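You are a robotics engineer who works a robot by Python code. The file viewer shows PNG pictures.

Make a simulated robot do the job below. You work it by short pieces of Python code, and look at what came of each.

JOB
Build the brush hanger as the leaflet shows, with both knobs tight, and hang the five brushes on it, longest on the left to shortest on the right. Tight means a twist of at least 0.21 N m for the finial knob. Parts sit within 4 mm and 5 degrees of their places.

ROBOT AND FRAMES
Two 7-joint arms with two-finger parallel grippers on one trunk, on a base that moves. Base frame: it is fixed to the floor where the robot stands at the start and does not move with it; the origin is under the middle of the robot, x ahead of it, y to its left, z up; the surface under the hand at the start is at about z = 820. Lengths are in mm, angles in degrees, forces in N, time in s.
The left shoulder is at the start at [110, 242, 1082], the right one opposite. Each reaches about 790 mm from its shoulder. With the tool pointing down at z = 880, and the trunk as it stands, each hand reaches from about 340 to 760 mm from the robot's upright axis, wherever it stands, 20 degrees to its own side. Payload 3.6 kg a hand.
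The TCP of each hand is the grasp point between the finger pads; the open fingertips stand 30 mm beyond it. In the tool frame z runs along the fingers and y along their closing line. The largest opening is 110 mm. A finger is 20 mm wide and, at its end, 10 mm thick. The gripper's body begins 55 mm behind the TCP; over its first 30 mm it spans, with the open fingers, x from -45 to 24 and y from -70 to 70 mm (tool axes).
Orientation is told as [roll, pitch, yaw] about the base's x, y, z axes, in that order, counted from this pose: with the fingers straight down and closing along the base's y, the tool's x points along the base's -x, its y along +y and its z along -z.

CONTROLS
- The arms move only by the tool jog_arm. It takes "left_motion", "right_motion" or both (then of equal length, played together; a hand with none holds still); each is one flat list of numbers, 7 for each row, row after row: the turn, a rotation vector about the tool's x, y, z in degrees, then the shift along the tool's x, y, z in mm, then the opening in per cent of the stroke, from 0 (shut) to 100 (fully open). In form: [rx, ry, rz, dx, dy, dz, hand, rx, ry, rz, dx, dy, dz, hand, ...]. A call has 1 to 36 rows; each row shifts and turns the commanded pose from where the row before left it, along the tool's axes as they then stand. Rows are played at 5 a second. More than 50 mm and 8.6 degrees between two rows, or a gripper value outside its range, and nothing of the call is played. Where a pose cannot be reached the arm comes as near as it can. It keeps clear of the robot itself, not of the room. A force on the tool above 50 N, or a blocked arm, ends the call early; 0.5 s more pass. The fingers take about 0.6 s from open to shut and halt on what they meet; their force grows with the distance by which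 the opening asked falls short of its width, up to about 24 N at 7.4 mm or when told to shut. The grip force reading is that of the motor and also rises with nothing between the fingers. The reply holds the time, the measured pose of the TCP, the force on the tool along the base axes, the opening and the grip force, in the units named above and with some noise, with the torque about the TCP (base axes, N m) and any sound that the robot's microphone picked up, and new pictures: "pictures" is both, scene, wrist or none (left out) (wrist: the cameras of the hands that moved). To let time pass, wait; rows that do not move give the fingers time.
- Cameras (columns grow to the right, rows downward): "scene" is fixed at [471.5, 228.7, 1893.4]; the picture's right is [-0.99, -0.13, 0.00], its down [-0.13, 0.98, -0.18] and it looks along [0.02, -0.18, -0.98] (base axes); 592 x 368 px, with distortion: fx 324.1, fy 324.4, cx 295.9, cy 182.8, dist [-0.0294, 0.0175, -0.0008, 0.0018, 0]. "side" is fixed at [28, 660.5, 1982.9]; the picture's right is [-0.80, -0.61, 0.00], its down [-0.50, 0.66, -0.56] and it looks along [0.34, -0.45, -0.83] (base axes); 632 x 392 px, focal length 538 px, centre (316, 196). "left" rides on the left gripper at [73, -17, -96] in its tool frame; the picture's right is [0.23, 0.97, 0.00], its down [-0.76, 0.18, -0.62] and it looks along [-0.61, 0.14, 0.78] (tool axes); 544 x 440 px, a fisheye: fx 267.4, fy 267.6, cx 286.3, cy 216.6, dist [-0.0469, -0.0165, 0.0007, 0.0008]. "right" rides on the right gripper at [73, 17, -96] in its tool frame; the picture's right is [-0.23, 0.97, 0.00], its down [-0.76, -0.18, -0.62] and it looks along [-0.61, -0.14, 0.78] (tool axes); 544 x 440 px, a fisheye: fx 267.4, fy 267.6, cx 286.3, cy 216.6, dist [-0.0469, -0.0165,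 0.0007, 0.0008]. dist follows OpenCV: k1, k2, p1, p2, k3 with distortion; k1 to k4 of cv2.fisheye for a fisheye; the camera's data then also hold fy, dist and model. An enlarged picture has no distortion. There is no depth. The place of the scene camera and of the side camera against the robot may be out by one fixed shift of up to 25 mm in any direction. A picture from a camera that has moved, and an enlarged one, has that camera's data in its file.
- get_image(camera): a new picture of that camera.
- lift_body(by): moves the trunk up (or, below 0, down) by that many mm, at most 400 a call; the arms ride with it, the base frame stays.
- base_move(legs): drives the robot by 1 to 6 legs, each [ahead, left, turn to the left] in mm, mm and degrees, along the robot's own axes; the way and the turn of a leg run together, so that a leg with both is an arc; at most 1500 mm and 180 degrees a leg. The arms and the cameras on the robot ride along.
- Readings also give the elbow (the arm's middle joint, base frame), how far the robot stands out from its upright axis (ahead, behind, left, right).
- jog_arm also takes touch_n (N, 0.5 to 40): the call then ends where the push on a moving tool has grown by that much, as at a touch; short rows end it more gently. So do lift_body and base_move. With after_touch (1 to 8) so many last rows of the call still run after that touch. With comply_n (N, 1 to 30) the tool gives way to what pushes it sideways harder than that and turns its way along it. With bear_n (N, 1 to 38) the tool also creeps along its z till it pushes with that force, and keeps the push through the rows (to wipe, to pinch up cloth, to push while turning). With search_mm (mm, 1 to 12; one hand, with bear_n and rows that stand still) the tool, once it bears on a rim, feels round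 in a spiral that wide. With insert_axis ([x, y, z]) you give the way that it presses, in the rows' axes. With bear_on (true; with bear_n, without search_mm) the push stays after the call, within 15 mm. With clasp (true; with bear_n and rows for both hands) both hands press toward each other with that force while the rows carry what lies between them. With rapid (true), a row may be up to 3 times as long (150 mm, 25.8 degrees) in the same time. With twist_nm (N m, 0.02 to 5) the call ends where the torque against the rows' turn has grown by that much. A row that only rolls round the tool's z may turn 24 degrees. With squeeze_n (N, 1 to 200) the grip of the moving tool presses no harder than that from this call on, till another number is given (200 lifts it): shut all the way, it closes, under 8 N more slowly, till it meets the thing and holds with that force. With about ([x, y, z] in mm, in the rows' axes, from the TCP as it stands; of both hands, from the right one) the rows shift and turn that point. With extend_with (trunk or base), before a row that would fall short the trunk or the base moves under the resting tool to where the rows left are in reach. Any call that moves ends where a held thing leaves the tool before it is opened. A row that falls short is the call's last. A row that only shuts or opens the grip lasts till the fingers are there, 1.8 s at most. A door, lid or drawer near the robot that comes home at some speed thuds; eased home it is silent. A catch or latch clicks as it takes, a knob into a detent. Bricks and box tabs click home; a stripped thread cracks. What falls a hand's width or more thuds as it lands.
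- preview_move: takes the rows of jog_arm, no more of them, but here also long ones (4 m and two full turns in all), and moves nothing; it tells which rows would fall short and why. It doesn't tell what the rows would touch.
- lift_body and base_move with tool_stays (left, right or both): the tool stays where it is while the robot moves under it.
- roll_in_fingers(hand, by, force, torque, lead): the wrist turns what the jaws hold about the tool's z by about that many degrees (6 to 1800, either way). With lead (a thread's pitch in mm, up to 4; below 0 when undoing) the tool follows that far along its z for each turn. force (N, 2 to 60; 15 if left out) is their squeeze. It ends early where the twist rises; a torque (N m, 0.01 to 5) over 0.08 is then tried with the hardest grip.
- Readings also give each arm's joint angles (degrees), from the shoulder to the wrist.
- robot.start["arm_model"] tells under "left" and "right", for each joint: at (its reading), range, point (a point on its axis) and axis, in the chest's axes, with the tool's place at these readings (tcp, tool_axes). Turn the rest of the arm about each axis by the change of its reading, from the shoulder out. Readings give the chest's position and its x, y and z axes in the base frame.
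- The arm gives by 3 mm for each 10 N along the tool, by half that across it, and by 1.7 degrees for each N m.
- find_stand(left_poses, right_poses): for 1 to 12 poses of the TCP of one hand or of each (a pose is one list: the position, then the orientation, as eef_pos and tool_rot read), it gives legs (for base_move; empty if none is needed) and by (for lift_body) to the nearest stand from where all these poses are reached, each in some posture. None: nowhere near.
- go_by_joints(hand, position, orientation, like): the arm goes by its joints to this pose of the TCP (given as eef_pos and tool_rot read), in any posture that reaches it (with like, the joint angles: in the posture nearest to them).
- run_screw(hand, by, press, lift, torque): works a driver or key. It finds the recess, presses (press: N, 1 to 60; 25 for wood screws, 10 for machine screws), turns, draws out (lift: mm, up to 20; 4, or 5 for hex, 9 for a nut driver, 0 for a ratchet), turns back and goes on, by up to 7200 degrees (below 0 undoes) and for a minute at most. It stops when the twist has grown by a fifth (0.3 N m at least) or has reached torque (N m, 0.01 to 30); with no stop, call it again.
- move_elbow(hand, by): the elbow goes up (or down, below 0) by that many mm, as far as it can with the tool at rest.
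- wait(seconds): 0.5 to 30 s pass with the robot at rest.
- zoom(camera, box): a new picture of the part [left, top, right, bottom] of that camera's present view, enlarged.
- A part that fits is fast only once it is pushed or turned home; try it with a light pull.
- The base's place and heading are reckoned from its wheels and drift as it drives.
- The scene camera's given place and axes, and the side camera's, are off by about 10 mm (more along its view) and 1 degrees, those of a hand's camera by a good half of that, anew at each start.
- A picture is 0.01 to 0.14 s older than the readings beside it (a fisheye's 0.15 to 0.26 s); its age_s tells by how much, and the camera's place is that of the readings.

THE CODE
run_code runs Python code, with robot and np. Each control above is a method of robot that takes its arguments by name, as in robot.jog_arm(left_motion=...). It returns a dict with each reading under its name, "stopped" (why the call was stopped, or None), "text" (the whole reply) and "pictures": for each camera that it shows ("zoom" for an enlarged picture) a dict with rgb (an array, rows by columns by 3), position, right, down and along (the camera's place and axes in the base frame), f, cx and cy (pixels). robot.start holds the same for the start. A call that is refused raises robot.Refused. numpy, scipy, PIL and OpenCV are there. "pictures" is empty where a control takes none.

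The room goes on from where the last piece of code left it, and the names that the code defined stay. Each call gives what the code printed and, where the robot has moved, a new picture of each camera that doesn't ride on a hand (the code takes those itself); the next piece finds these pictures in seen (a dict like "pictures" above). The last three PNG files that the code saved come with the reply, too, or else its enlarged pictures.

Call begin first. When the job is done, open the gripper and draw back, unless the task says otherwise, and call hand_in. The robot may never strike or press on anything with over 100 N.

Request:
begin()

```text
The code runs in /workdir/runs/start0.
time: 0.0
left_eef_pos: [419.4, 202.9, 1076.8]
left_tool_rot: [0.0, 0.0, 0.1]
left_contact_force: [-0.8, -0.7, -0.3]
left_moment: [0.0, 0.03, 0.0]
left_opening: 110.0
left_grip_force: 0.1
left_joint angles: [139.9, 49.2, -95.3, 117.3, 162.5, -122.0, 111.4]
left_elbow: [295.0, 460.0, 1212.0]
right_eef_pos: [466.8, -242.7, 1094.4]
right_tool_rot: [0.0, 0.0, -0.1]
right_contact_force: [0.1, 0.3, -0.4]
right_moment: [0.02, -0.04, 0.0]
right_opening: 110.0
right_grip_force: 0.0
right_joint angles: [141.0, 49.8, -98.9, 105.5, -107.8, 127.9, -168.8]
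right_elbow: [289.9, -462.7, 1211.3]
trunk travel left (down, up): [-200.0, 563.0]
robot x, y, heading: [-0.3, 4.7, -0.0]
stands out: [522.0, 270.0, 523.0, 531.0]
chest position: [91.1, 0.2, 1086.5]
chest axes: [[0.9678, 0.0, -0.2519], [0.0, 1.0, 0.0], [0.2519, 0.0, 0.9678]]
at 0 s; pictures: scene, side
```

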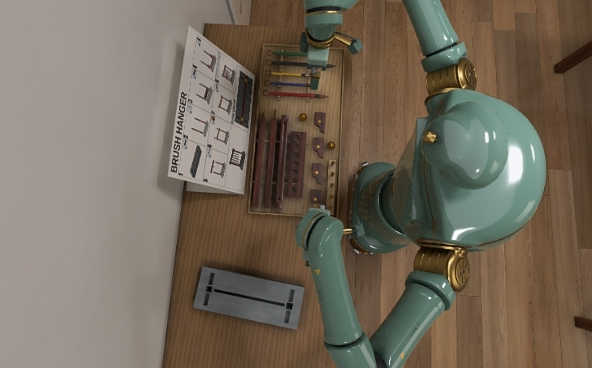

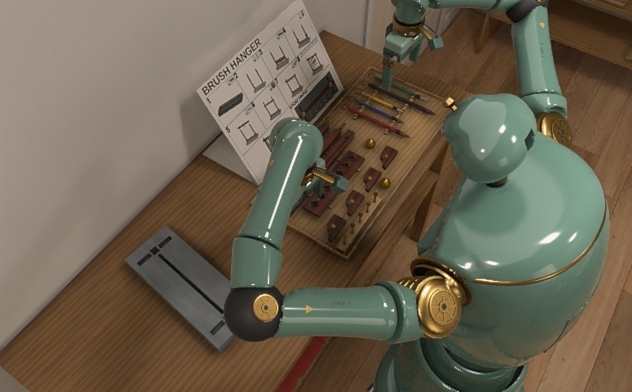

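```python
from PIL import Image
import cv2
print(robot.start.keys())
print({k:(v if k not in('pictures',) else None) for k,v in robot.start.items()})
def save(p,name,scale=1):
    im=Image.fromarray(np.asarray(p['rgb']).astype(np.uint8))
    if scale!=1: im=im.resize((int(im.width*scale),int(im.height*scale)),Image.LANCZOS)
    im.save(name)
z=robot.zoom(camera='side',box=[185,0,355,190])
print(z['pictures']['zoom']['rgb'].shape)
save(z['pictures']['zoom'],'a.png')
z=robot.zoom(camera='scene',box=[160,20,270,200])
save(z['pictures']['zoom'],'b.png')
z=robot.zoom(camera='scene',box=[240,35,360,220])
save(z['pictures']['zoom'],'c.png')
```

```text
dict_keys(['stopped', 'text', 'time', 'left_eef_pos', 'left_tool_rot', 'left_contact_force', 'left_moment', 'left_opening', 'left_grip_force', 'left_joint angles', 'left_elbow', 'right_eef_pos', 'right_tool_rot', 'right_contact_force', 'right_moment', 'right_opening', 'right_grip_force', 'right_joint angles', 'right_elbow', 'trunk travel left (down, up)', 'robot x, y, heading', 'stands out', 'chest position', 'chest axes', 'pictures', 'arm_model'])
{'stopped': None, 'text': 'time: 0.0\nleft_eef_pos: [419.4, 202.9, 1076.8]\nleft_tool_rot: [0.0, 0.0, 0.1]\nleft_contact_force: [-0.8, -0.7, -0.3]\nleft_moment: [0.0, 0.03, 0.0]\nleft_opening: 110.0\nleft_grip_force: 0.1\nleft_joint angles: [139.9, 49.2, -95.3, 117.3, 162.5, -122.0, 111.4]\nleft_elbow: [295.0, 460.0, 1212.0]\nright_eef_pos: [466.8, -242.7, 1094.4]\nright_tool_rot: [0.0, 0.0, -0.1]\nright_contact_force: [0.1, 0.3, -0.4]\nright_moment: [0.02, -0.04, 0.0]\nright_opening: 110.0\nright_grip_force: 0.0\nright_joint angles: [141.0, 49.8, -98.9, 105.5, -107.8, 127.9, -168.8]\nright_elbow: [289.9, -462.7, 1211.3]\ntrunk travel left (down, up): [-200.0, 563.0]\nrobot x, y, heading: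 [-0.3, 4.7, -0.0]\nstands out: [522.0, 270.0, 523.0, 531.0]\nchest position: [91.1, 0.2, 1086.5]\nchest axes: [[0.9678, 0.0, -0.2519], [0.0, 1.0, 0.0], [0.2519, 0.0, 0.9678]]', 'time': 0.0, 'left_eef_pos': [419.4, 202.9, 1076.8], 'left_tool_rot': [0.0, 0.0, 0.1], 'left_contact_force': [-0.8, -0.7, -0.3], 'left_moment': [0.0, 0.03, 0.0], 'left_opening': 110.0, 'left_grip_force': 0.1, 'left_joint angles': [139.9, 49.2, -95.3, 117.3, 162.5, -122.0, 111.4], 'left_elbow': [295.0, 460.0, 1212.0], 'right_eef_pos': [466.8, -242.7, 1094.4], 'right_tool_rot': [0.0, 0.0, -0.1], 'right_contact_force': [0.1, 0.3, -0.4], 'right_moment': [0.02, -0.04, 0.0], 'right_opening': 110.0, 'right_grip_force': 0.0, 'right_joint angles': [141.0, 49.8, -98.9, 105.5, -107.8, 127.9, -168.8], 'right_elbow': [289.9, -462.7, 1211.3], 'trunk travel left (down, up)': [-200.0, 563.0], 'robot x, y, heading': [-0.3, 4.7, -0.0], 'stands out': [522.0, 270.0, 523.0, 531.0], 'chest position': [91.1, 0.2, 1086.5], 'chest axes': [[0.9678, 0.0, -0.2519], [0.0, 1.0, 0.0], [0.2519, 0.0, 0.9678]], 'pictures': None, 'arm_model': {'left': {'at': [139.88, 49.24, -95.34, 117.28, 162.47, -122.0, 111.36], 'range': [[-66.0, 170.0], [-23.0, 147.0], [-147.0, 147.0], [2.0, 144.0], [-164.0, 164.0], [-164.0, 164.0], [-172.0, 172.0]], 'point': [[19.3, 173.7, 0.1], [19.3, 241.7, 0.1], [58.6, 312.6, 46.9], [166.7, 459.1, 171.1], [212.9, 384.8, 212.2], [272.1, 203.7, 257.3], [285.9, 203.7, 204.1]], 'axis': [[0.0, -1.0, 0.0], [-0.7651, 0.0, 0.6439], [-0.4204, -0.7575, -0.4995], [0.7164, 0.0608, -0.695], [-0.3022, 0.9249, -0.2306], [-0.9067, 0.3146, 0.281], [-0.2517, 0.0, 0.9678]], 'slides': [False, False, False, False, False, False, False], 'tcp': [319.9, 203.7, 73.5], 'tool_axes': [[-0.9678, -0.001, -0.2517], [-0.0009, 1.0, -0.0002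], [0.2517, 0.0, -0.9678]]}, 'right': {'at': [141.03, 49.84, -98.89, 105.5, -107.83, 127.89, -168.82], 'range': [[-66.0, 170.0], [-23.0, 147.0], [-147.0, 147.0], [2.0, 144.0], [-164.0, 164.0], [-164.0, 164.0], [-172.0, 172.0]], 'point': [[19.3, -173.7, 0.1], [19.3, -241.7, 0.1], [57.2, -313.2, 47.1], [163.1, -461.5, 171.0], [221.9, -402.6, 220.1], [312.9, -242.4, 286.3], [326.8, -242.4, 233.1]], 'axis': [[0.0, -1.0, 0.0], [0.7779, 0.0, -0.6284], [0.4053, -0.7642, 0.5017], [-0.6943, 0.0997, 0.7127], [0.4647, 0.8183, 0.3382], [-0.0364, 0.8495, -0.5264], [0.252, -0.0001, -0.9677]], 'slides': [False, False, False, False, False, False, False], 'tcp': [360.8, -242.4, 102.4], 'tool_axes': [[-0.9677, 0.0, -0.252], [0.0, 1.0, -0.0001], [0.252, -0.0001, -0.9677]]}}}
(392, 632, 3)
at 0 s; pictures: a.png, b.png, c.png
```

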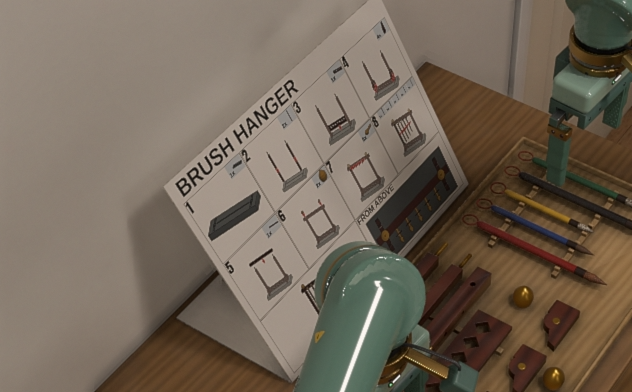

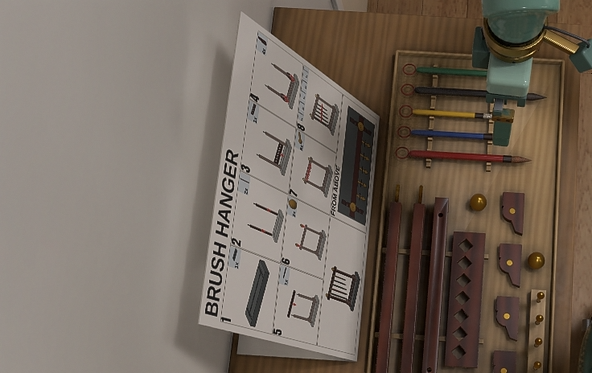

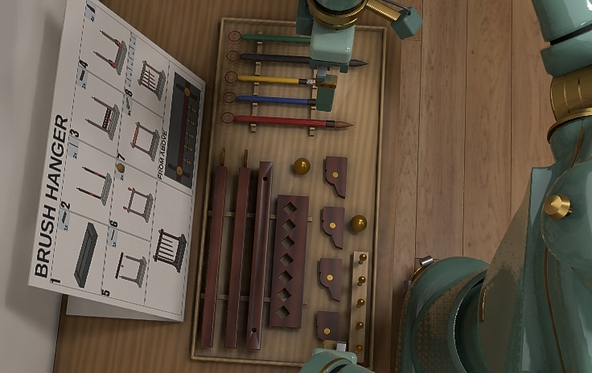

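```python
def zoomrot(cam,box,name,rot=0,scale=2):
    z=robot.zoom(camera=cam,box=box)['pictures']['zoom']
    im=Image.fromarray(z['rgb'])
    if rot: im=im.rotate(rot,expand=True)
    im=im.resize((int(im.width*scale),int(im.height*scale)),Image.LANCZOS)
    im.save(name); return z
zoomrot('scene',[165,130,265,195],'a.png',-90)
zoomrot('scene',[165,75,265,140],'b.png',-90)
z=zoomrot('scene',[170,25,270,90],'c.png',-90)
print({k:v for k,v in z.items() if k!='rgb'})
```

```text
{'position': array([ 471.5,  228.7, 1893.4]), 'right': array([-0.9918, -0.1276,  0.    ]), 'down': array([-0.1256,  0.9761, -0.1775]), 'along': array([ 0.0227, -0.176 , -0.9841]), 'f': 1828.4, 'cx': 728.7, 'cy': 897.5, 'age_s': 0.041}
at 0 s; pictures: a.png, b.png, c.png
```

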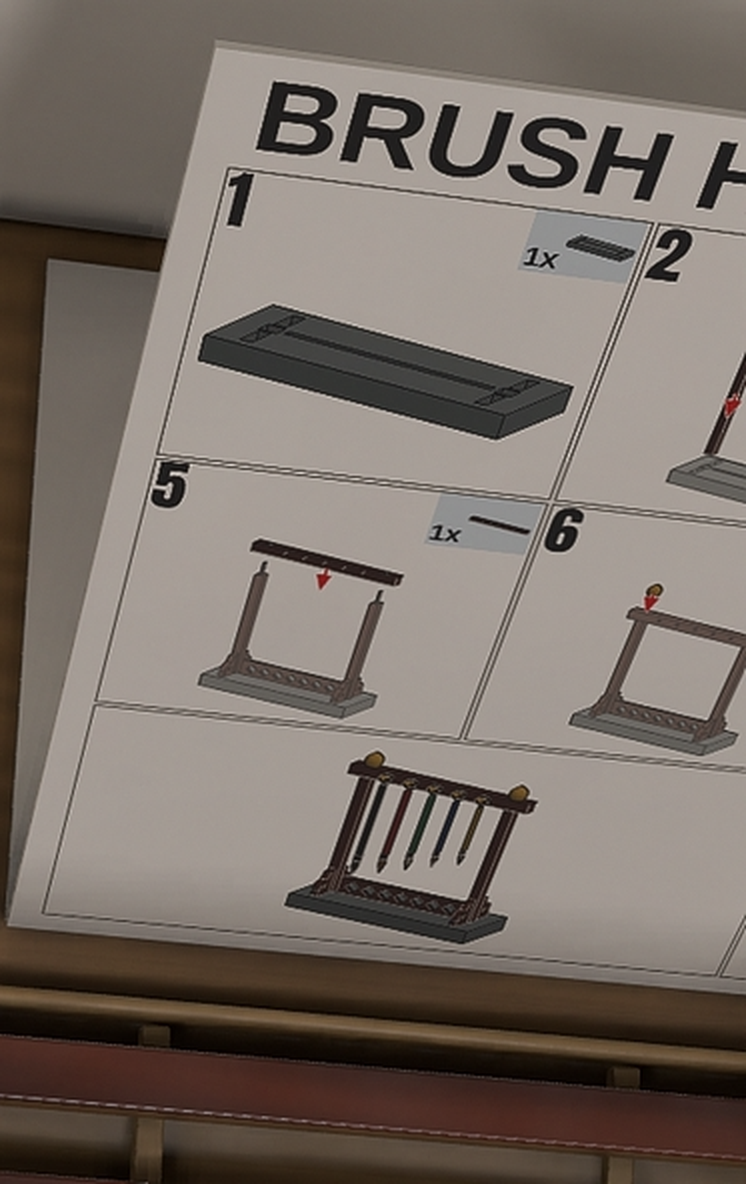

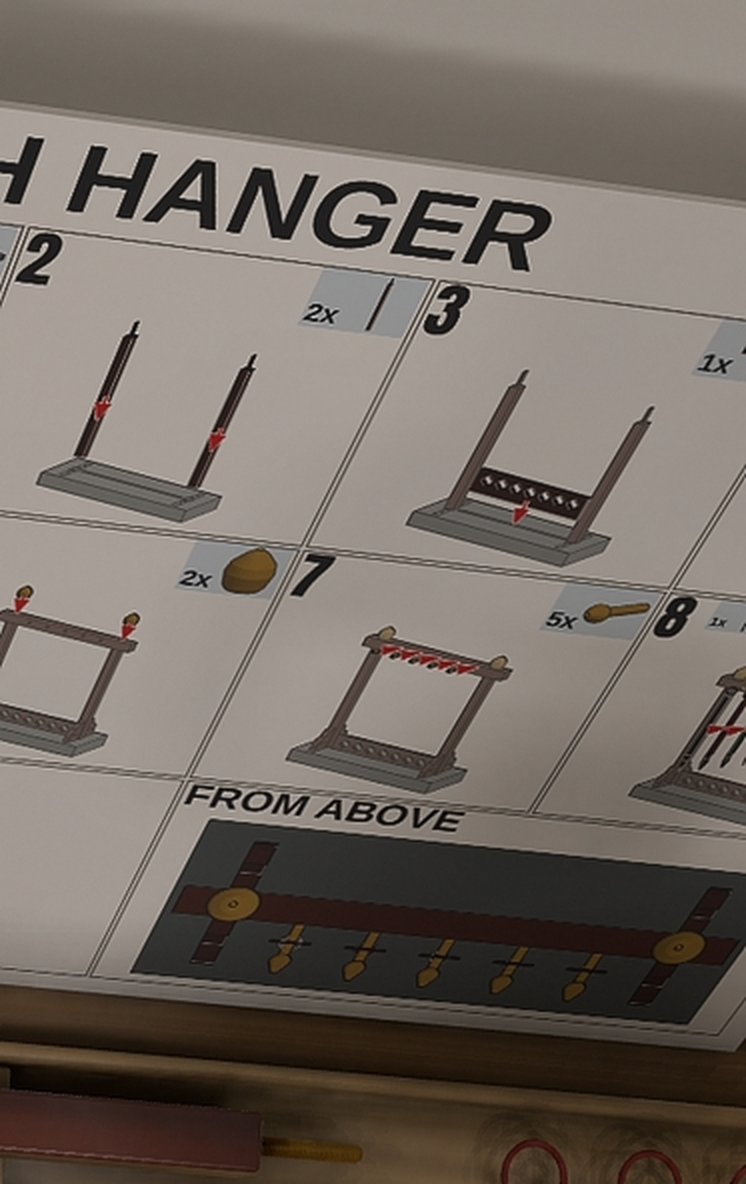

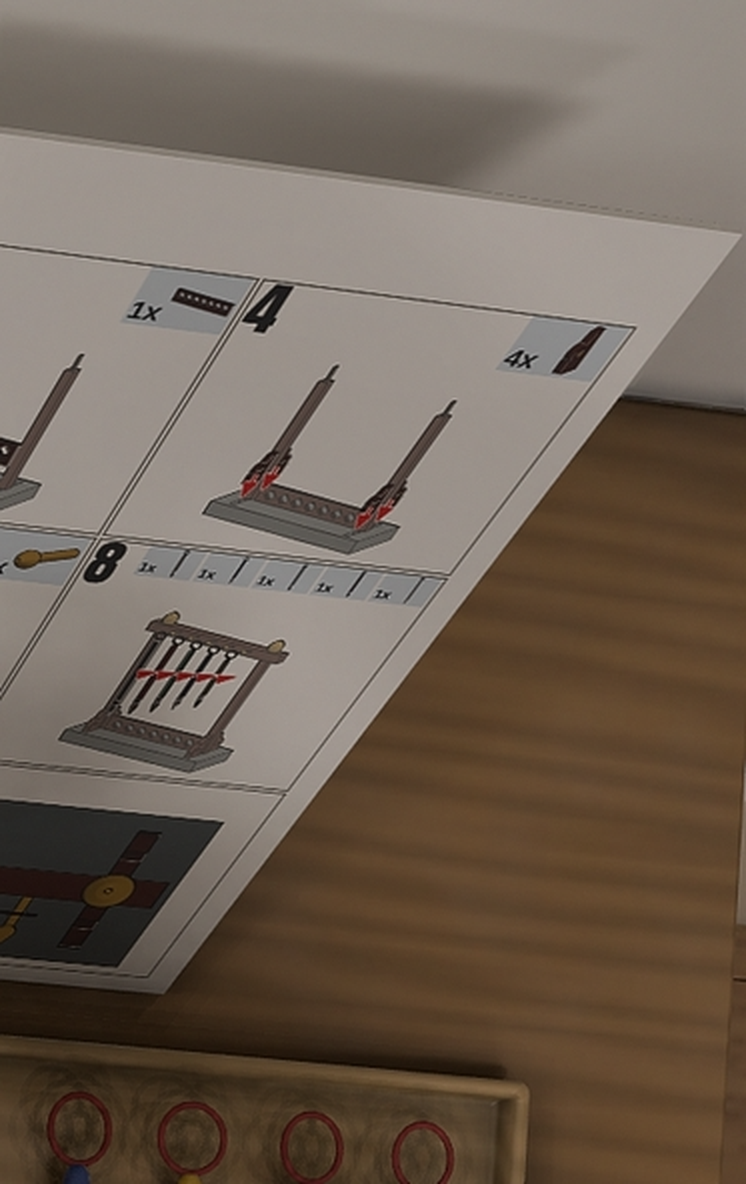

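```python
l=robot.get_image(camera='left')['pictures']['left']
r=robot.get_image(camera='right')['pictures']['right']
print({k:v for k,v in l.items() if k!='rgb'})
save(l,'a.png',2);save(r,'b.png',2)
zoomrot('scene',[180,250,320,340],'c.png',0)
```

```text
{'position': array([ 346.8,  188.7, 1172.9]), 'right': array([-2.286e-01,  9.735e-01,  1.000e-04]), 'down': array([0.7618, 0.1787, 0.6227]), 'along': array([ 0.6062,  0.1424, -0.7825]), 'f': 267.4, 'cx': 286.3, 'cy': 216.6, 'fy': 267.6, 'dist': array([-0.0469, -0.0165,  0.0007,  0.0008]), 'model': 'fisheye', 'age_s': 0.219}
at 0 s; pictures: a.png, b.png, c.png
```

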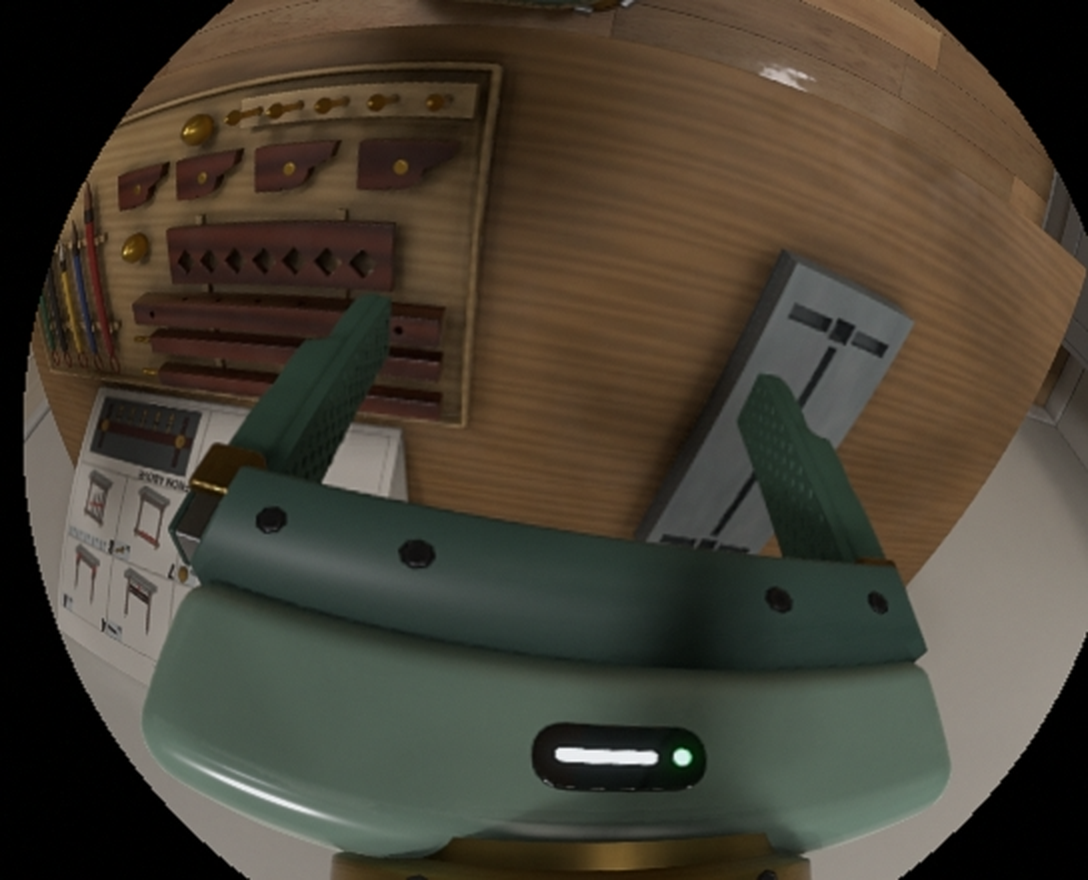

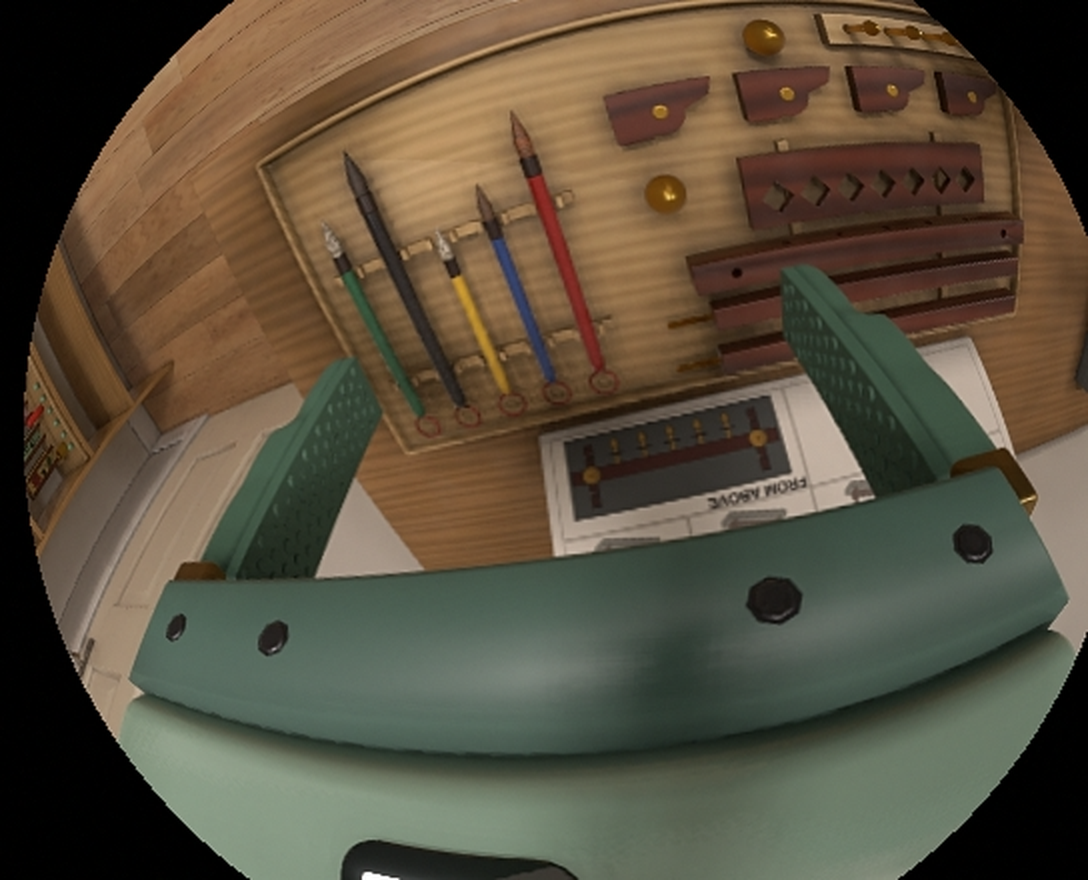

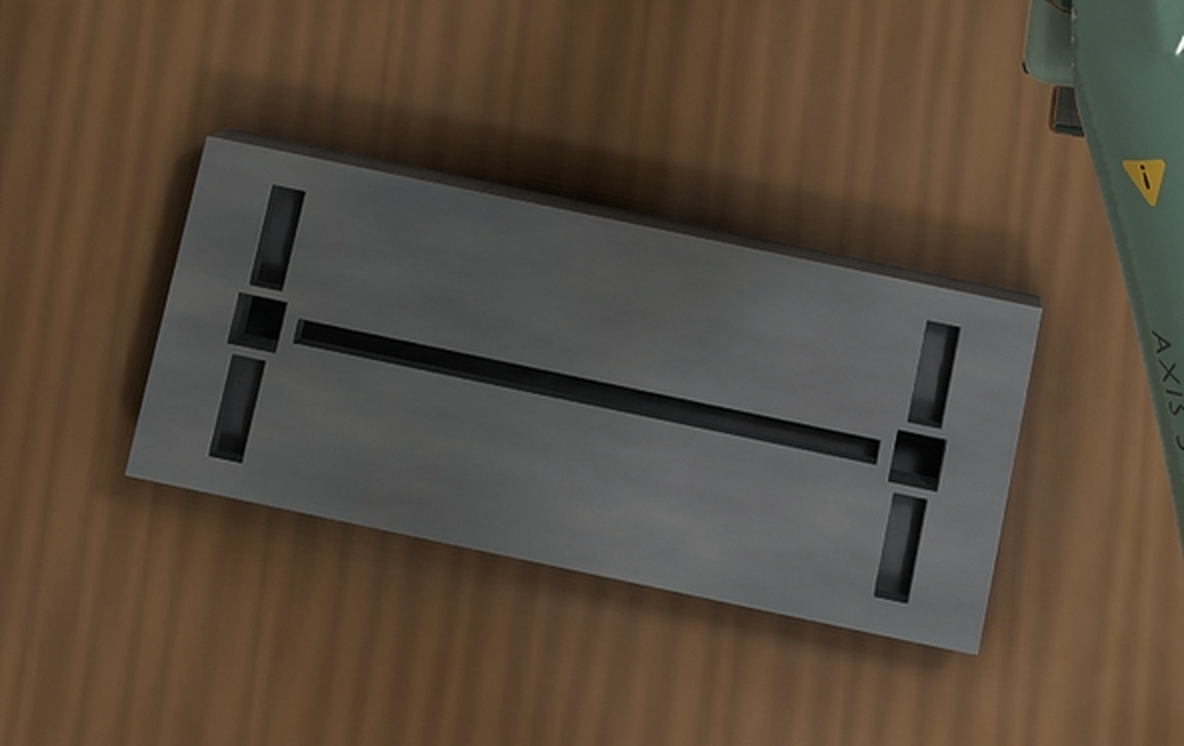

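```python
lib = r'''
import numpy as np, cv2
from PIL import Image, ImageDraw
from scipy.spatial.transform import Rotation as Rot
R0=np.diag([-1.,1.,-1.])
def rpy2R(rpy): return Rot.from_euler('xyz',rpy,degrees=True).as_matrix()@R0
def R2rpy(R): return Rot.from_matrix(R@R0.T).as_euler('xyz',degrees=True)
def unit(v): v=np.array(v,float); return v/np.linalg.norm(v)
def camR(p):
    M=np.array([p['right'],p['down'],p['along']],float).T
    u,s,vt=np.linalg.svd(M); return u@vt
def ray(p,u,v):
    K=np.array([[p['f'],0,p['cx']],[0,p.get('fy',p['f']),p['cy']],[0,0,1.]])
    pt=np.array([[[u,v]]],float)
    if p.get('model')=='fisheye':
        x=(u-p['cx'])/p['f']; y=(v-p['cy'])/p['fy']; td=np.hypot(x,y); k=p['dist']; t=td
        for i in range(30): t=td/(1+k[0]*t**2+k[1]*t**4+k[2]*t**6+k[3]*t**8)
        d=np.array([np.sin(t)*x/max(td,1e-9),np.sin(t)*y/max(td,1e-9),np.cos(t)])
    elif p.get('dist') is not None:
        q=cv2.undistortPoints(pt,K,np.array(p['dist'],float))[0,0]; d=unit([q[0],q[1],1])
    else: d=unit([(u-p['cx'])/p['f'],(v-p['cy'])/p.get('fy',p['f']),1])
    return np.array(p['position'],float),camR(p)@d
def proj(p,X):
    X=np.atleast_2d(np.array(X,float)); d=(X-np.array(p['position']))@camR(p)
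    fy=p.get('fy',p['f'])
    if p.get('model')=='fisheye':
        r=np.hypot(d[:,0],d[:,1]); t=np.arctan2(r,d[:,2]); k=p['dist']
        td=t*(1+k[0]*t**2+k[1]*t**4+k[2]*t**6+k[3]*t**8)
        return np.c_[p['cx']+p['f']*td*d[:,0]/np.maximum(r,1e-9),p['cy']+fy*td*d[:,1]/np.maximum(r,1e-9)]
    if p.get('dist') is not None:
        K=np.array([[p['f'],0,p['cx']],[0,fy,p['cy']],[0,0,1.]])
        return cv2.projectPoints(d,np.zeros(3),np.zeros(3),K,np.array(p['dist'],float))[0][:,0]
    return np.c_[p['cx']+p['f']*d[:,0]/d[:,2],p['cy']+fy*d[:,1]/d[:,2]]
def onz(p,u,v,z):
    o,d=ray(p,u,v); return o+d*(z-o[2])/d[2]
def onplane(p,u,v,P,n):
    o,d=ray(p,u,v); n=np.array(n,float); return o+d*((np.array(P)-o)@n)/(d@n)
def tri(obs):
    A=np.zeros((3,3));b=np.zeros(3);rs=[]
    for p,u,v in obs:
        o,d=ray(p,u,v); M=np.eye(3)-np.outer(d,d); A+=M;b+=M@o;rs.append((o,M))
    X=np.linalg.solve(A,b); return X,[float(np.linalg.norm(M@(X-o))) for o,M in rs]
def save(p,name,scale=1):
    im=Image.fromarray(np.asarray(p['rgb'] if isinstance(p,dict) else p).astype(np.uint8))
    if scale!=1: im=im.resize((int(im.width*scale),int(im.height*scale)),Image.LANCZOS)
    im.save(name)
def ortho(p,O,ex,ey,w,h,s=4):
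    # picture of the plane through O; right ex, down ey, centred on O; w,h mm; s px/mm
    xs=(np.arange(int(w*s))-w*s/2)/s; ys=(np.arange(int(h*s))-h*s/2)/s
    X,Y=np.meshgrid(xs,ys); P=np.array(O,float)+X[...,None]*np.array(ex,float)+Y[...,None]*np.array(ey,float)
    uv=proj(p,P.reshape(-1,3)).reshape(X.shape+(2,)).astype(np.float32)
    return cv2.remap(np.ascontiguousarray(p['rgb']),uv[...,0],uv[...,1],cv2.INTER_CUBIC)
'''
open('lib.py','w').write(lib); exec(lib)
np.set_printoptions(precision=2,suppress=True,linewidth=150)
def Z(cam,box): return robot.zoom(camera=cam,box=[float(b) for b in box])['pictures']['zoom']
zb=Z('scene',[180,250,320,340])
zt1=Z('scene',[245,105,345,168]); zt2=Z('scene',[245,155,345,218]); zt3=Z('scene',[245,45,345,108])
save(zt1,'a.png',2);save(zt2,'b.png',2);save(zt3,'c.png',2)
for nm,(u,v) in dict(a=(208,136),b=(1041,309),c=(978,654),d=(126,474),h1=(258,322),h2=(917,461)).items():
    print(nm,onz(zb,u/2,v/2,845))
```

```text
a [753.51 344.42 845.  ]
b [427.14 366.97 845.  ]
c [435.25 492.52 845.  ]
d [762.09 470.3  845.  ]
h1 [722.34 409.75 845.  ]
h2 [466.79 427.61 845.  ]
at 0 s; pictures: a.png, b.png, c.png
```

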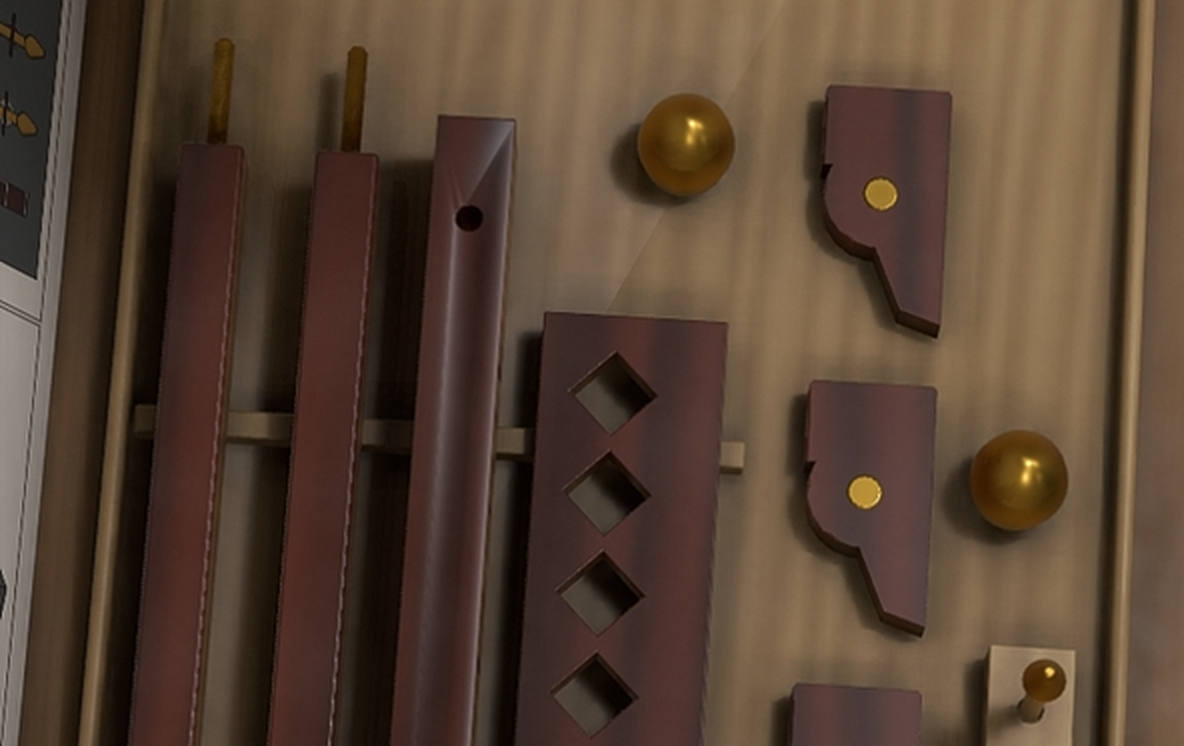

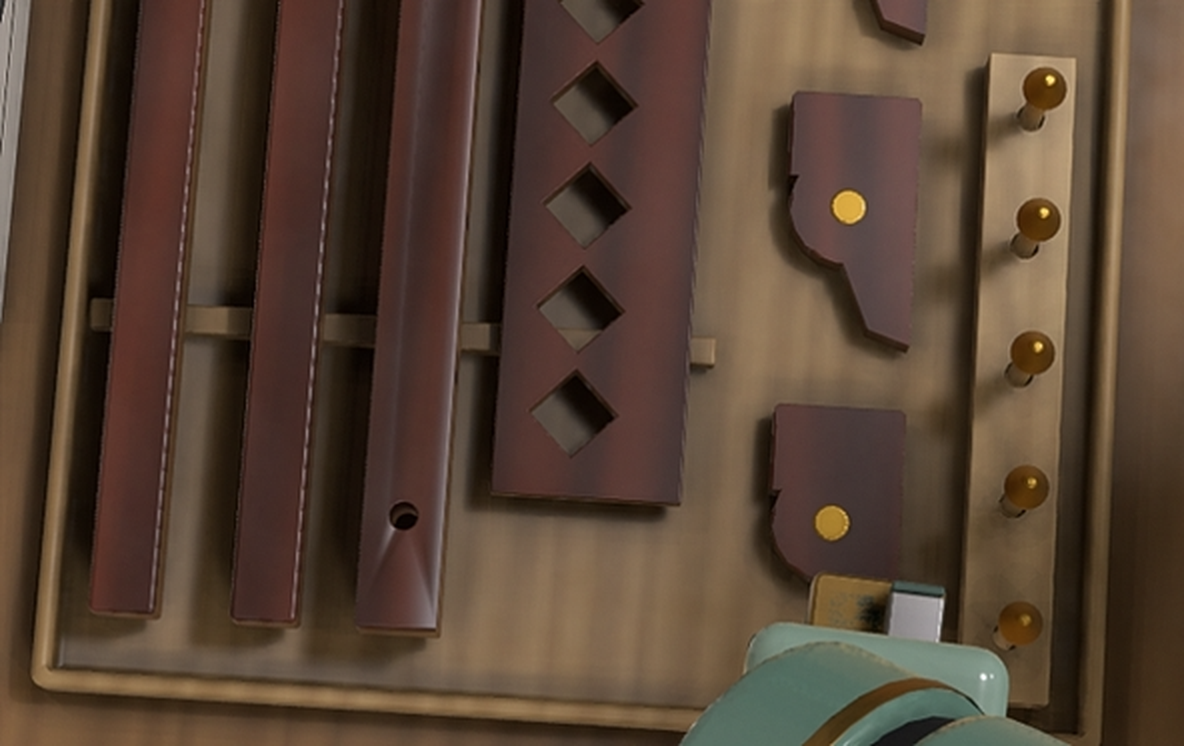

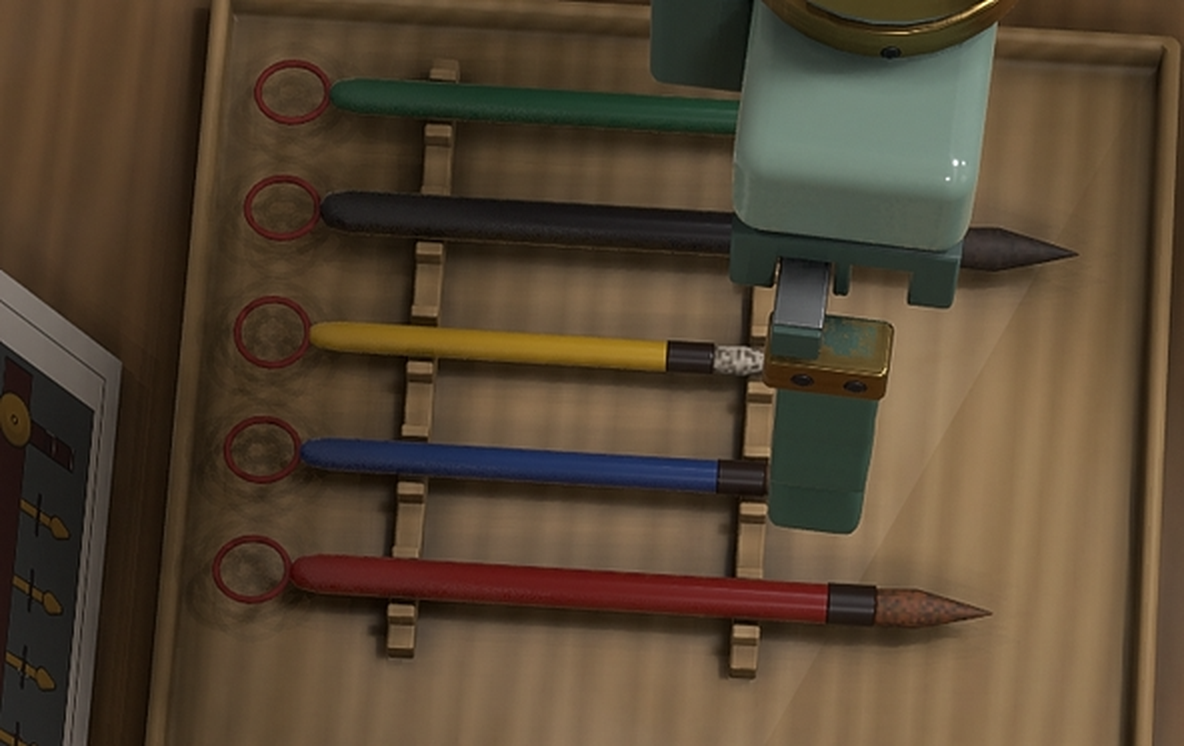

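```python
import time
lib2 = r'''
S={'r':robot.start}
OPEN={'left':100.,'right':100.}
def upd(r):
    if 'left_eef_pos' in r: S['r']=r
    return r
def pose(h,r=None):
    r=r or S['r']; return np.array(r[h+'_eef_pos'],float),rpy2R(r[h+'_tool_rot'])
def st(h,r=None):
    r=r or S['r']
    print(h,'t',r['time'],'pos',r[h+'_eef_pos'],'rot',r[h+'_tool_rot'],'F',r[h+'_contact_force'],'M',r[h+'_moment'],'open',r[h+'_opening'],'grip',r[h+'_grip_force'],'stopped:',r['stopped'])
    extra=[l for l in r['text'].split('\n') if not any(l.startswith(k) for k in ('time','left_','right_','trunk travel','robot x','stands out','chest'))]
    if extra: print('   ',' | '.join(extra))
def rows_to(p0,Ra,p1,Rb,op,step=40.,ang=8.,n=None):
    rv=Rot.from_matrix(Ra.T@Rb).as_rotvec(degrees=True); d=np.array(p1,float)-p0
    if n is None: n=int(max(1,np.ceil(np.linalg.norm(d)/step),np.ceil(np.linalg.norm(rv)/ang)))
    rows=[];Rc=Ra.copy();dR=Rot.from_rotvec(rv/n,degrees=True).as_matrix()
    for i in range(n):
        rows.append(list(rv/n)+list(Rc.T@(d/n))+[op]); Rc=Rc@dR
    return rows
def flat(rows): return [float(x) for r in rows for x in r]
def jog(h,rows,**kw):
    r=None
    for i in range(0,len(rows),36):
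        r=upd(robot.jog_arm(**{h+'_motion':flat(rows[i:i+36])},**kw))
        if r['stopped']: break
    return r
def go(h,p=None,R=None,op=None,step=40.,ang=8.,hold=0,quiet=False,**kw):
    p0,Ra=pose(h)
    if op is not None: OPEN[h]=float(op)
    rows=rows_to(p0,Ra,p0 if p is None else p,Ra if R is None else R,OPEN[h],step,ang)
    rows+=[[0,0,0,0,0,0,OPEN[h]]]*hold
    r=jog(h,rows,**kw)
    if not quiet or r['stopped']: st(h,r)
    return r
def rel(h,d,op=None,step=40.,hold=0,quiet=False,**kw):
    p0,Ra=pose(h)
    if op is not None: OPEN[h]=float(op)
    rows=rows_to(p0,Ra,p0+np.array(d,float),Ra,OPEN[h],step)+[[0,0,0,0,0,0,OPEN[h]]]*hold
    r=jog(h,rows,**kw)
    if not quiet or r['stopped']: st(h,r)
    return r
def grip(h,op,n=1,**kw):
    OPEN[h]=float(op); r=jog(h,[[0,0,0,0,0,0,OPEN[h]]]*n,**kw); st(h,r); return r
def prev(h,way):
    p0,Ra=pose(h);rows=[]
    for p,R in way:
        rows+=rows_to(p0,Ra,p,R,OPEN[h],100.,20.); p0=np.array(p,float);Ra=R
    r=robot.preview_move(**{h+'_motion':flat(rows)}); print(r['text']); return r
def W(t=0.5): return upd(robot.wait(seconds=t))
def mkR(z,y):
    z=unit(z); y=np.array(y,float); y=unit(y-z*(y@z)); return np.array([np.cross(y,z),y,z]).T
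def Rz(a): return Rot.from_euler('z',a,degrees=True).as_matrix()
def Rax(v,a): return Rot.from_rotvec(unit(v)*a,degrees=True).as_matrix()
def img(cam): 
    r=robot.get_image(camera=cam); return r['pictures'][cam]
'''
open('lib2.py','w').write(lib2); exec(lib2)
r=robot.get_image(camera='left'); print(r.keys()); print(r['text'])
tgt=np.array([450,180,1090.]); Rt=rpy2R([0,0,-25])
r=go('left',tgt,Rt,hold=2)
print(r['text'])
```

```text
dict_keys(['stopped', 'text', 'taken', 'pictures'])
taken
left t 2.1 pos [450.2, 181.7, 1091.5] rot [0.0, 0.2, -24.8] F [-0.1, -0.5, 0.2] M [-0.02, -0.01, 0.01] open 110.0 grip 0.1 stopped: None
    left joints allow a turn about the tool's z of: [260.0, -110.0]
time: 2.1
left_eef_pos: [450.2, 181.7, 1091.5]
left_tool_rot: [0.0, 0.2, -24.8]
left_contact_force: [-0.1, -0.5, 0.2]
left_mean force: [-0.04, 0.14, 0.03]
left_moment: [-0.02, -0.01, 0.01]
left_opening: 110.0
left_grip_force: 0.1
left_joint angles: [134.7, 42.7, -89.6, 108.3, 164.0, -128.3, 89.9]
left_elbow: [325.5, 430.9, 1206.5]
right_eef_pos: [467.0, -242.7, 1094.3]
right_tool_rot: [0.0, 0.1, -0.1]
right_contact_force: [0.5, 0.4, -0.7]
right_mean force: [-0.22, -0.05, 0.03]
right_moment: [0.0, 0.02, -0.01]
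right_opening: 110.0
right_grip_force: 0.0
right_joint angles: [141.0, 49.8, -98.9, 105.4, -107.8, 127.9, -168.9]
right_elbow: [291.3, -461.8, 1213.2]
left joints allow a turn about the tool's z of: [260.0, -110.0]
trunk travel left (down, up): [-200.0, 563.0]
robot x, y, heading: [-0.3, 4.7, -0.0]
stands out: [522.0, 270.0, 494.0, 530.0]
chest position: [91.2, 0.2, 1086.5]
chest axes: [[0.9677, 0.0, -0.2519], [0.0, 1.0, 0.0], [0.2519, 0.0, 0.9677]]
at 2 s; pictures: scene, side
```

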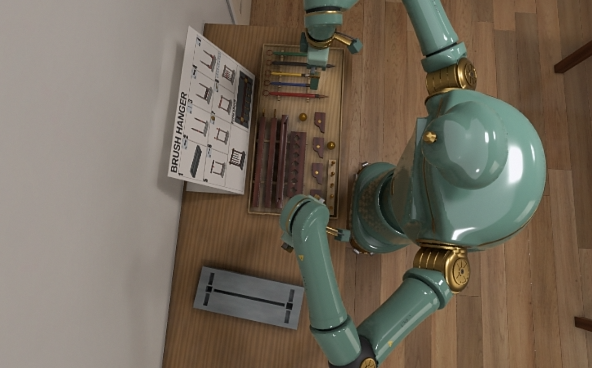

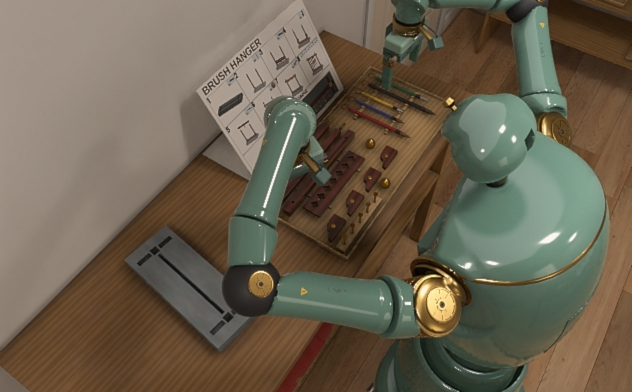

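```python
sc=seen['scene']; sd=seen['side']
for nm,a,b in [('TL',(167,177),(195,92)),('TR',(189,26),(301,-1)),('BR',(255,74),(345,90))]:
    print(nm,tri([(sc,*a),(sd,*b)]))
print('BL',onz(sc,245,194,820))
print('table edge',onz(sc,322,360,820),onz(sc,352,30,820),onz(sc,165,360,820),onz(sc,205,26,820))
z=Z('left',[100,40,300,200]); print({k:v for k,v in z.items() if k!='rgb'},z['rgb'].shape); save(z,'a.png',2)
l=img('left'); print({k:v for k,v in l.items() if k!='rgb'}); save(l,'b.png',2)
```

```text
TL (array([ 822.94,  104.02, 1063.63]), [6.741042568213245, 6.741042568213088])
TR (array([ 864.69, -357.99, 1035.03]), [5.177989202185161, 5.177989202184935])
BR (array([ 701.03, -366.67,  771.34]), [3.28924522281373, 3.289245222813907])
BL [660.5   96.26 820.  ]
table edge [346.02 577.35 820.  ] [ 364.2  -558.34  820.  ] [828.15 641.76 820.  ] [ 907.65 -506.82  820.  ]
{'position': array([ 378.4,  197.3, 1186.3]), 'right': array([0.2 , 0.98, 0.  ]), 'down': array([ 0.77, -0.16,  0.62]), 'along': array([ 0.61, -0.13, -0.78]), 'f': 430.0, 'cx': 517.0, 'cy': 530.0, 'age_s': 0.225} (544, 544, 3)
{'position': array([ 378.4,  197.3, 1186.3]), 'right': array([0.2 , 0.98, 0.  ]), 'down': array([ 0.77, -0.16,  0.62]), 'along': array([ 0.61, -0.13, -0.78]), 'f': 267.4, 'cx': 286.3, 'cy': 216.6, 'fy': 267.6, 'dist': array([-0.05, -0.02,  0.  ,  0.  ]), 'model': 'fisheye', 'age_s': 0.225}
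at 2 s; pictures: a.png, b.png
```

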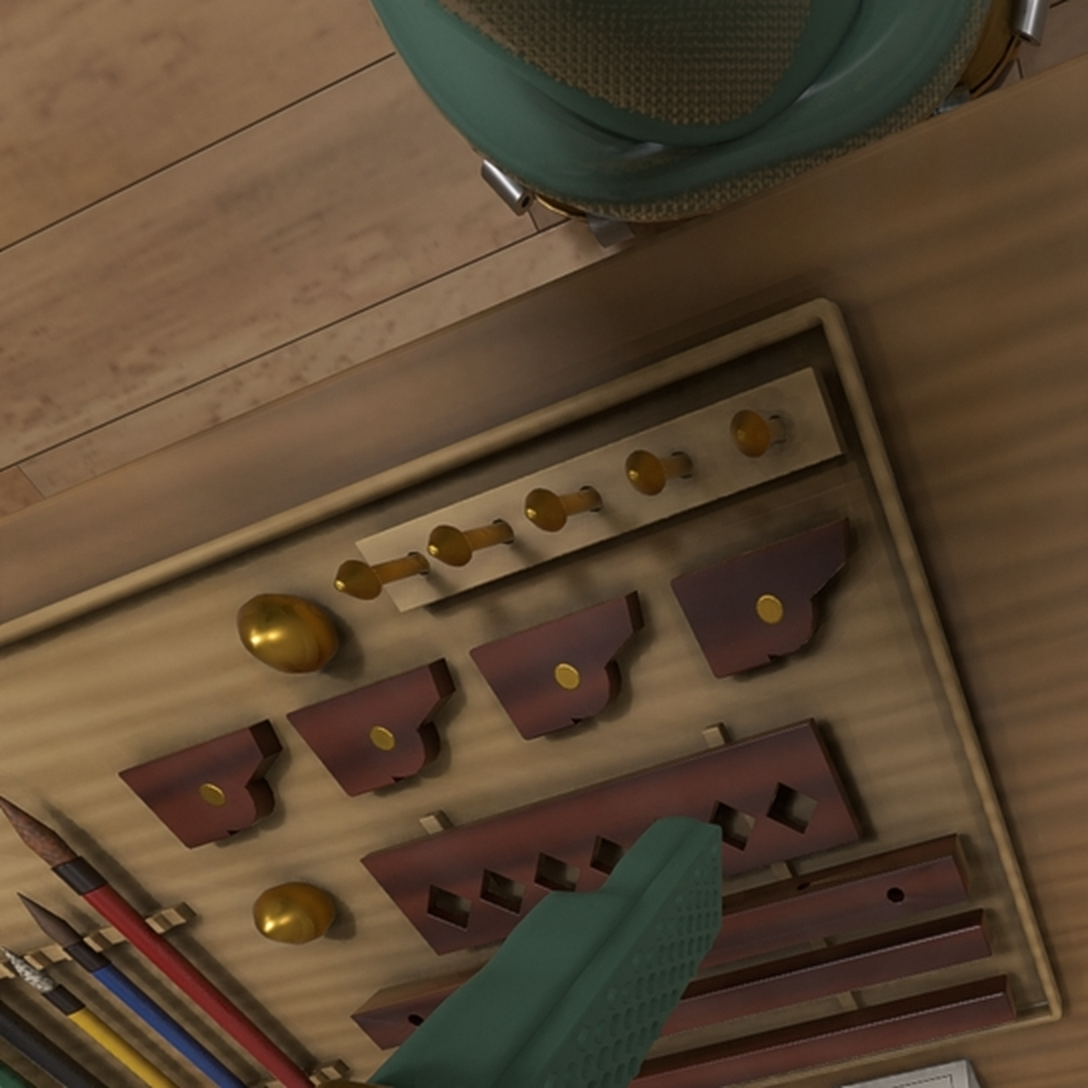

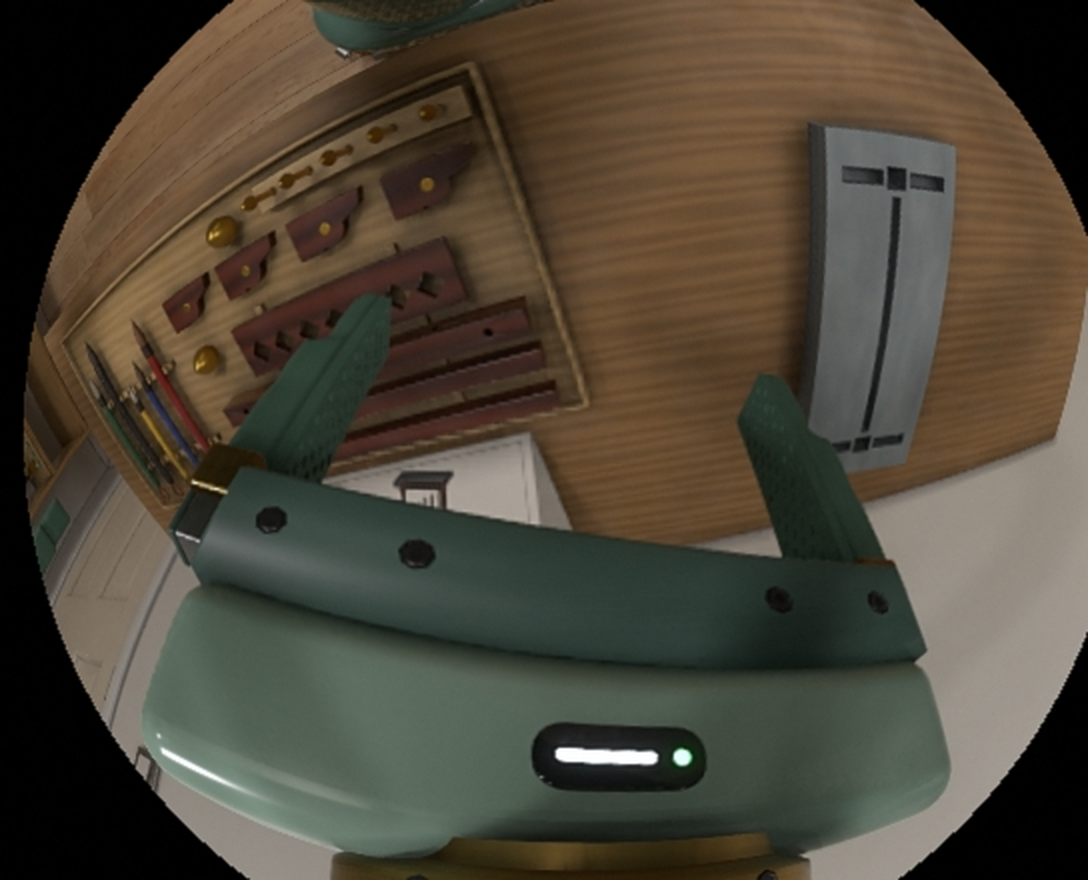

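```python
lib3 = r'''
from scipy.optimize import least_squares
AM=robot.start['arm_model']
def chest(r=None):
    r=r or S['r']; A=np.array(r['chest axes'],float).T; u,s,vt=np.linalg.svd(A); return np.array(r['chest position'],float),u@vt
def rodr(a,t):
    K=np.array([[0,-a[2],a[1]],[a[2],0,-a[0]],[-a[1],a[0],0]]); return np.eye(3)+np.sin(t)*K+(1-np.cos(t))*K@K
_AM={h:(np.array(AM[h]['at']),np.array(AM[h]['point']),np.array([unit(a) for a in AM[h]['axis']]),np.array(AM[h]['tcp']),np.array(AM[h]['tool_axes']).T,np.array(AM[h]['range'])) for h in AM}
def fk(h,q,ch=None,full=False):
    at,P,A,tcp,TA,rg=_AM[h]; c,C=ch or chest(); R=C.copy(); t=c.copy(); pts=[];axs=[]
    for i in range(7):
        pts.append(R@P[i]+t); axs.append(R@A[i])
        Ri=rodr(A[i],np.radians(q[i]-at[i])); t=t+R@(P[i]-Ri@P[i]); R=R@Ri
    if full: return R@tcp+t,R@TA,np.array(pts),np.array(axs)
    return R@tcp+t,R@TA
def ik(h,p,R,q0,ch=None,it=80):
    rg=_AM[h][5]; q=np.array(q0,float); ch=ch or chest()
    for k in range(it):
        x,Rx,pts,axs=fk(h,q,ch,True)
        e=np.r_[np.array(p)-x,200*Rot.from_matrix(R@Rx.T).as_rotvec()]
        if np.linalg.norm(e)<0.2: break
        J=np.r_[np.cross(axs,x-pts).T,200*axs.T]
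        for _ in range(3):
            dq=J.T@np.linalg.solve(J@J.T+100*np.eye(6),e)
            bad=((q<=rg[:,0]+1.01)&(dq<0))|((q>=rg[:,1]-1.01)&(dq>0))
            if not bad.any(): break
            J[:,bad]=0
        dq=np.degrees(dq); m=np.abs(dq).max()
        if m>20: dq*=20/m
        q=np.clip(q+dq,rg[:,0]+1,rg[:,1]-1)
    return q,np.linalg.norm(e)
def iks(h,p,R,ch=None,n=40,show=6,seed=0):
    rg=_AM[h][5]; rs=np.random.RandomState(seed); out=[]; ch=ch or chest()
    for i in range(n):
        q,e=ik(h,p,R,rs.uniform(rg[:,0],rg[:,1]),ch,50)
        if e<0.5:
            out.append((min((q-rg[:,0]).min(),(rg[:,1]-q).min()),q,fk(h,q,ch,True)[2][3]))
    out.sort(key=lambda a:-a[0])
    for m,q,el in out[:show]: print('  margin %.0f'%m,np.round(q),'elbow',np.round(el))
    if not out and show: print('  none')
    return out
def Q(h): return np.array(S['r'][h+'_joint angles'],float)
'''
open('lib3.py','w').write(lib3); exec(lib3)
for h in('left','right'): print(fk(h,Q(h))[0],pose(h)[0],R2rpy(fk(h,Q(h))[1]))
dots0=[onz(zt1,881/2,194/2,838),onz(zt1,865/2,492/2,838),onz(zt2,848/2,207/2,838),onz(zt2,832/2,523/2,838)]
print(np.array(dots0))
l=img('left'); print(proj(l,dots0))
t0=time.time(); z=Z('left',[183,62,243,122]); print(time.time()-t0, z['f'])
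save(z,'a.png')
```

```text
[ 449.79  182.04 1091.85] [ 450.2  181.7 1091.5] [  0.01   0.1  -24.79]
[ 466.41 -242.13 1094.69] [ 467.  -242.7 1094.3] [0.03 0.06 0.02]
[[ 443.27 -182.75  838.  ]
 [ 437.51  -93.09  838.  ]
 [ 431.84   -3.44  838.  ]
 [ 425.82   86.12  838.  ]]
[[ 87.47 158.03]
 [117.36 139.42]
 [158.18 117.95]
 [211.64  94.96]]
0.7062466144561768 1570.5
at 2 s; pictures: a.png
```

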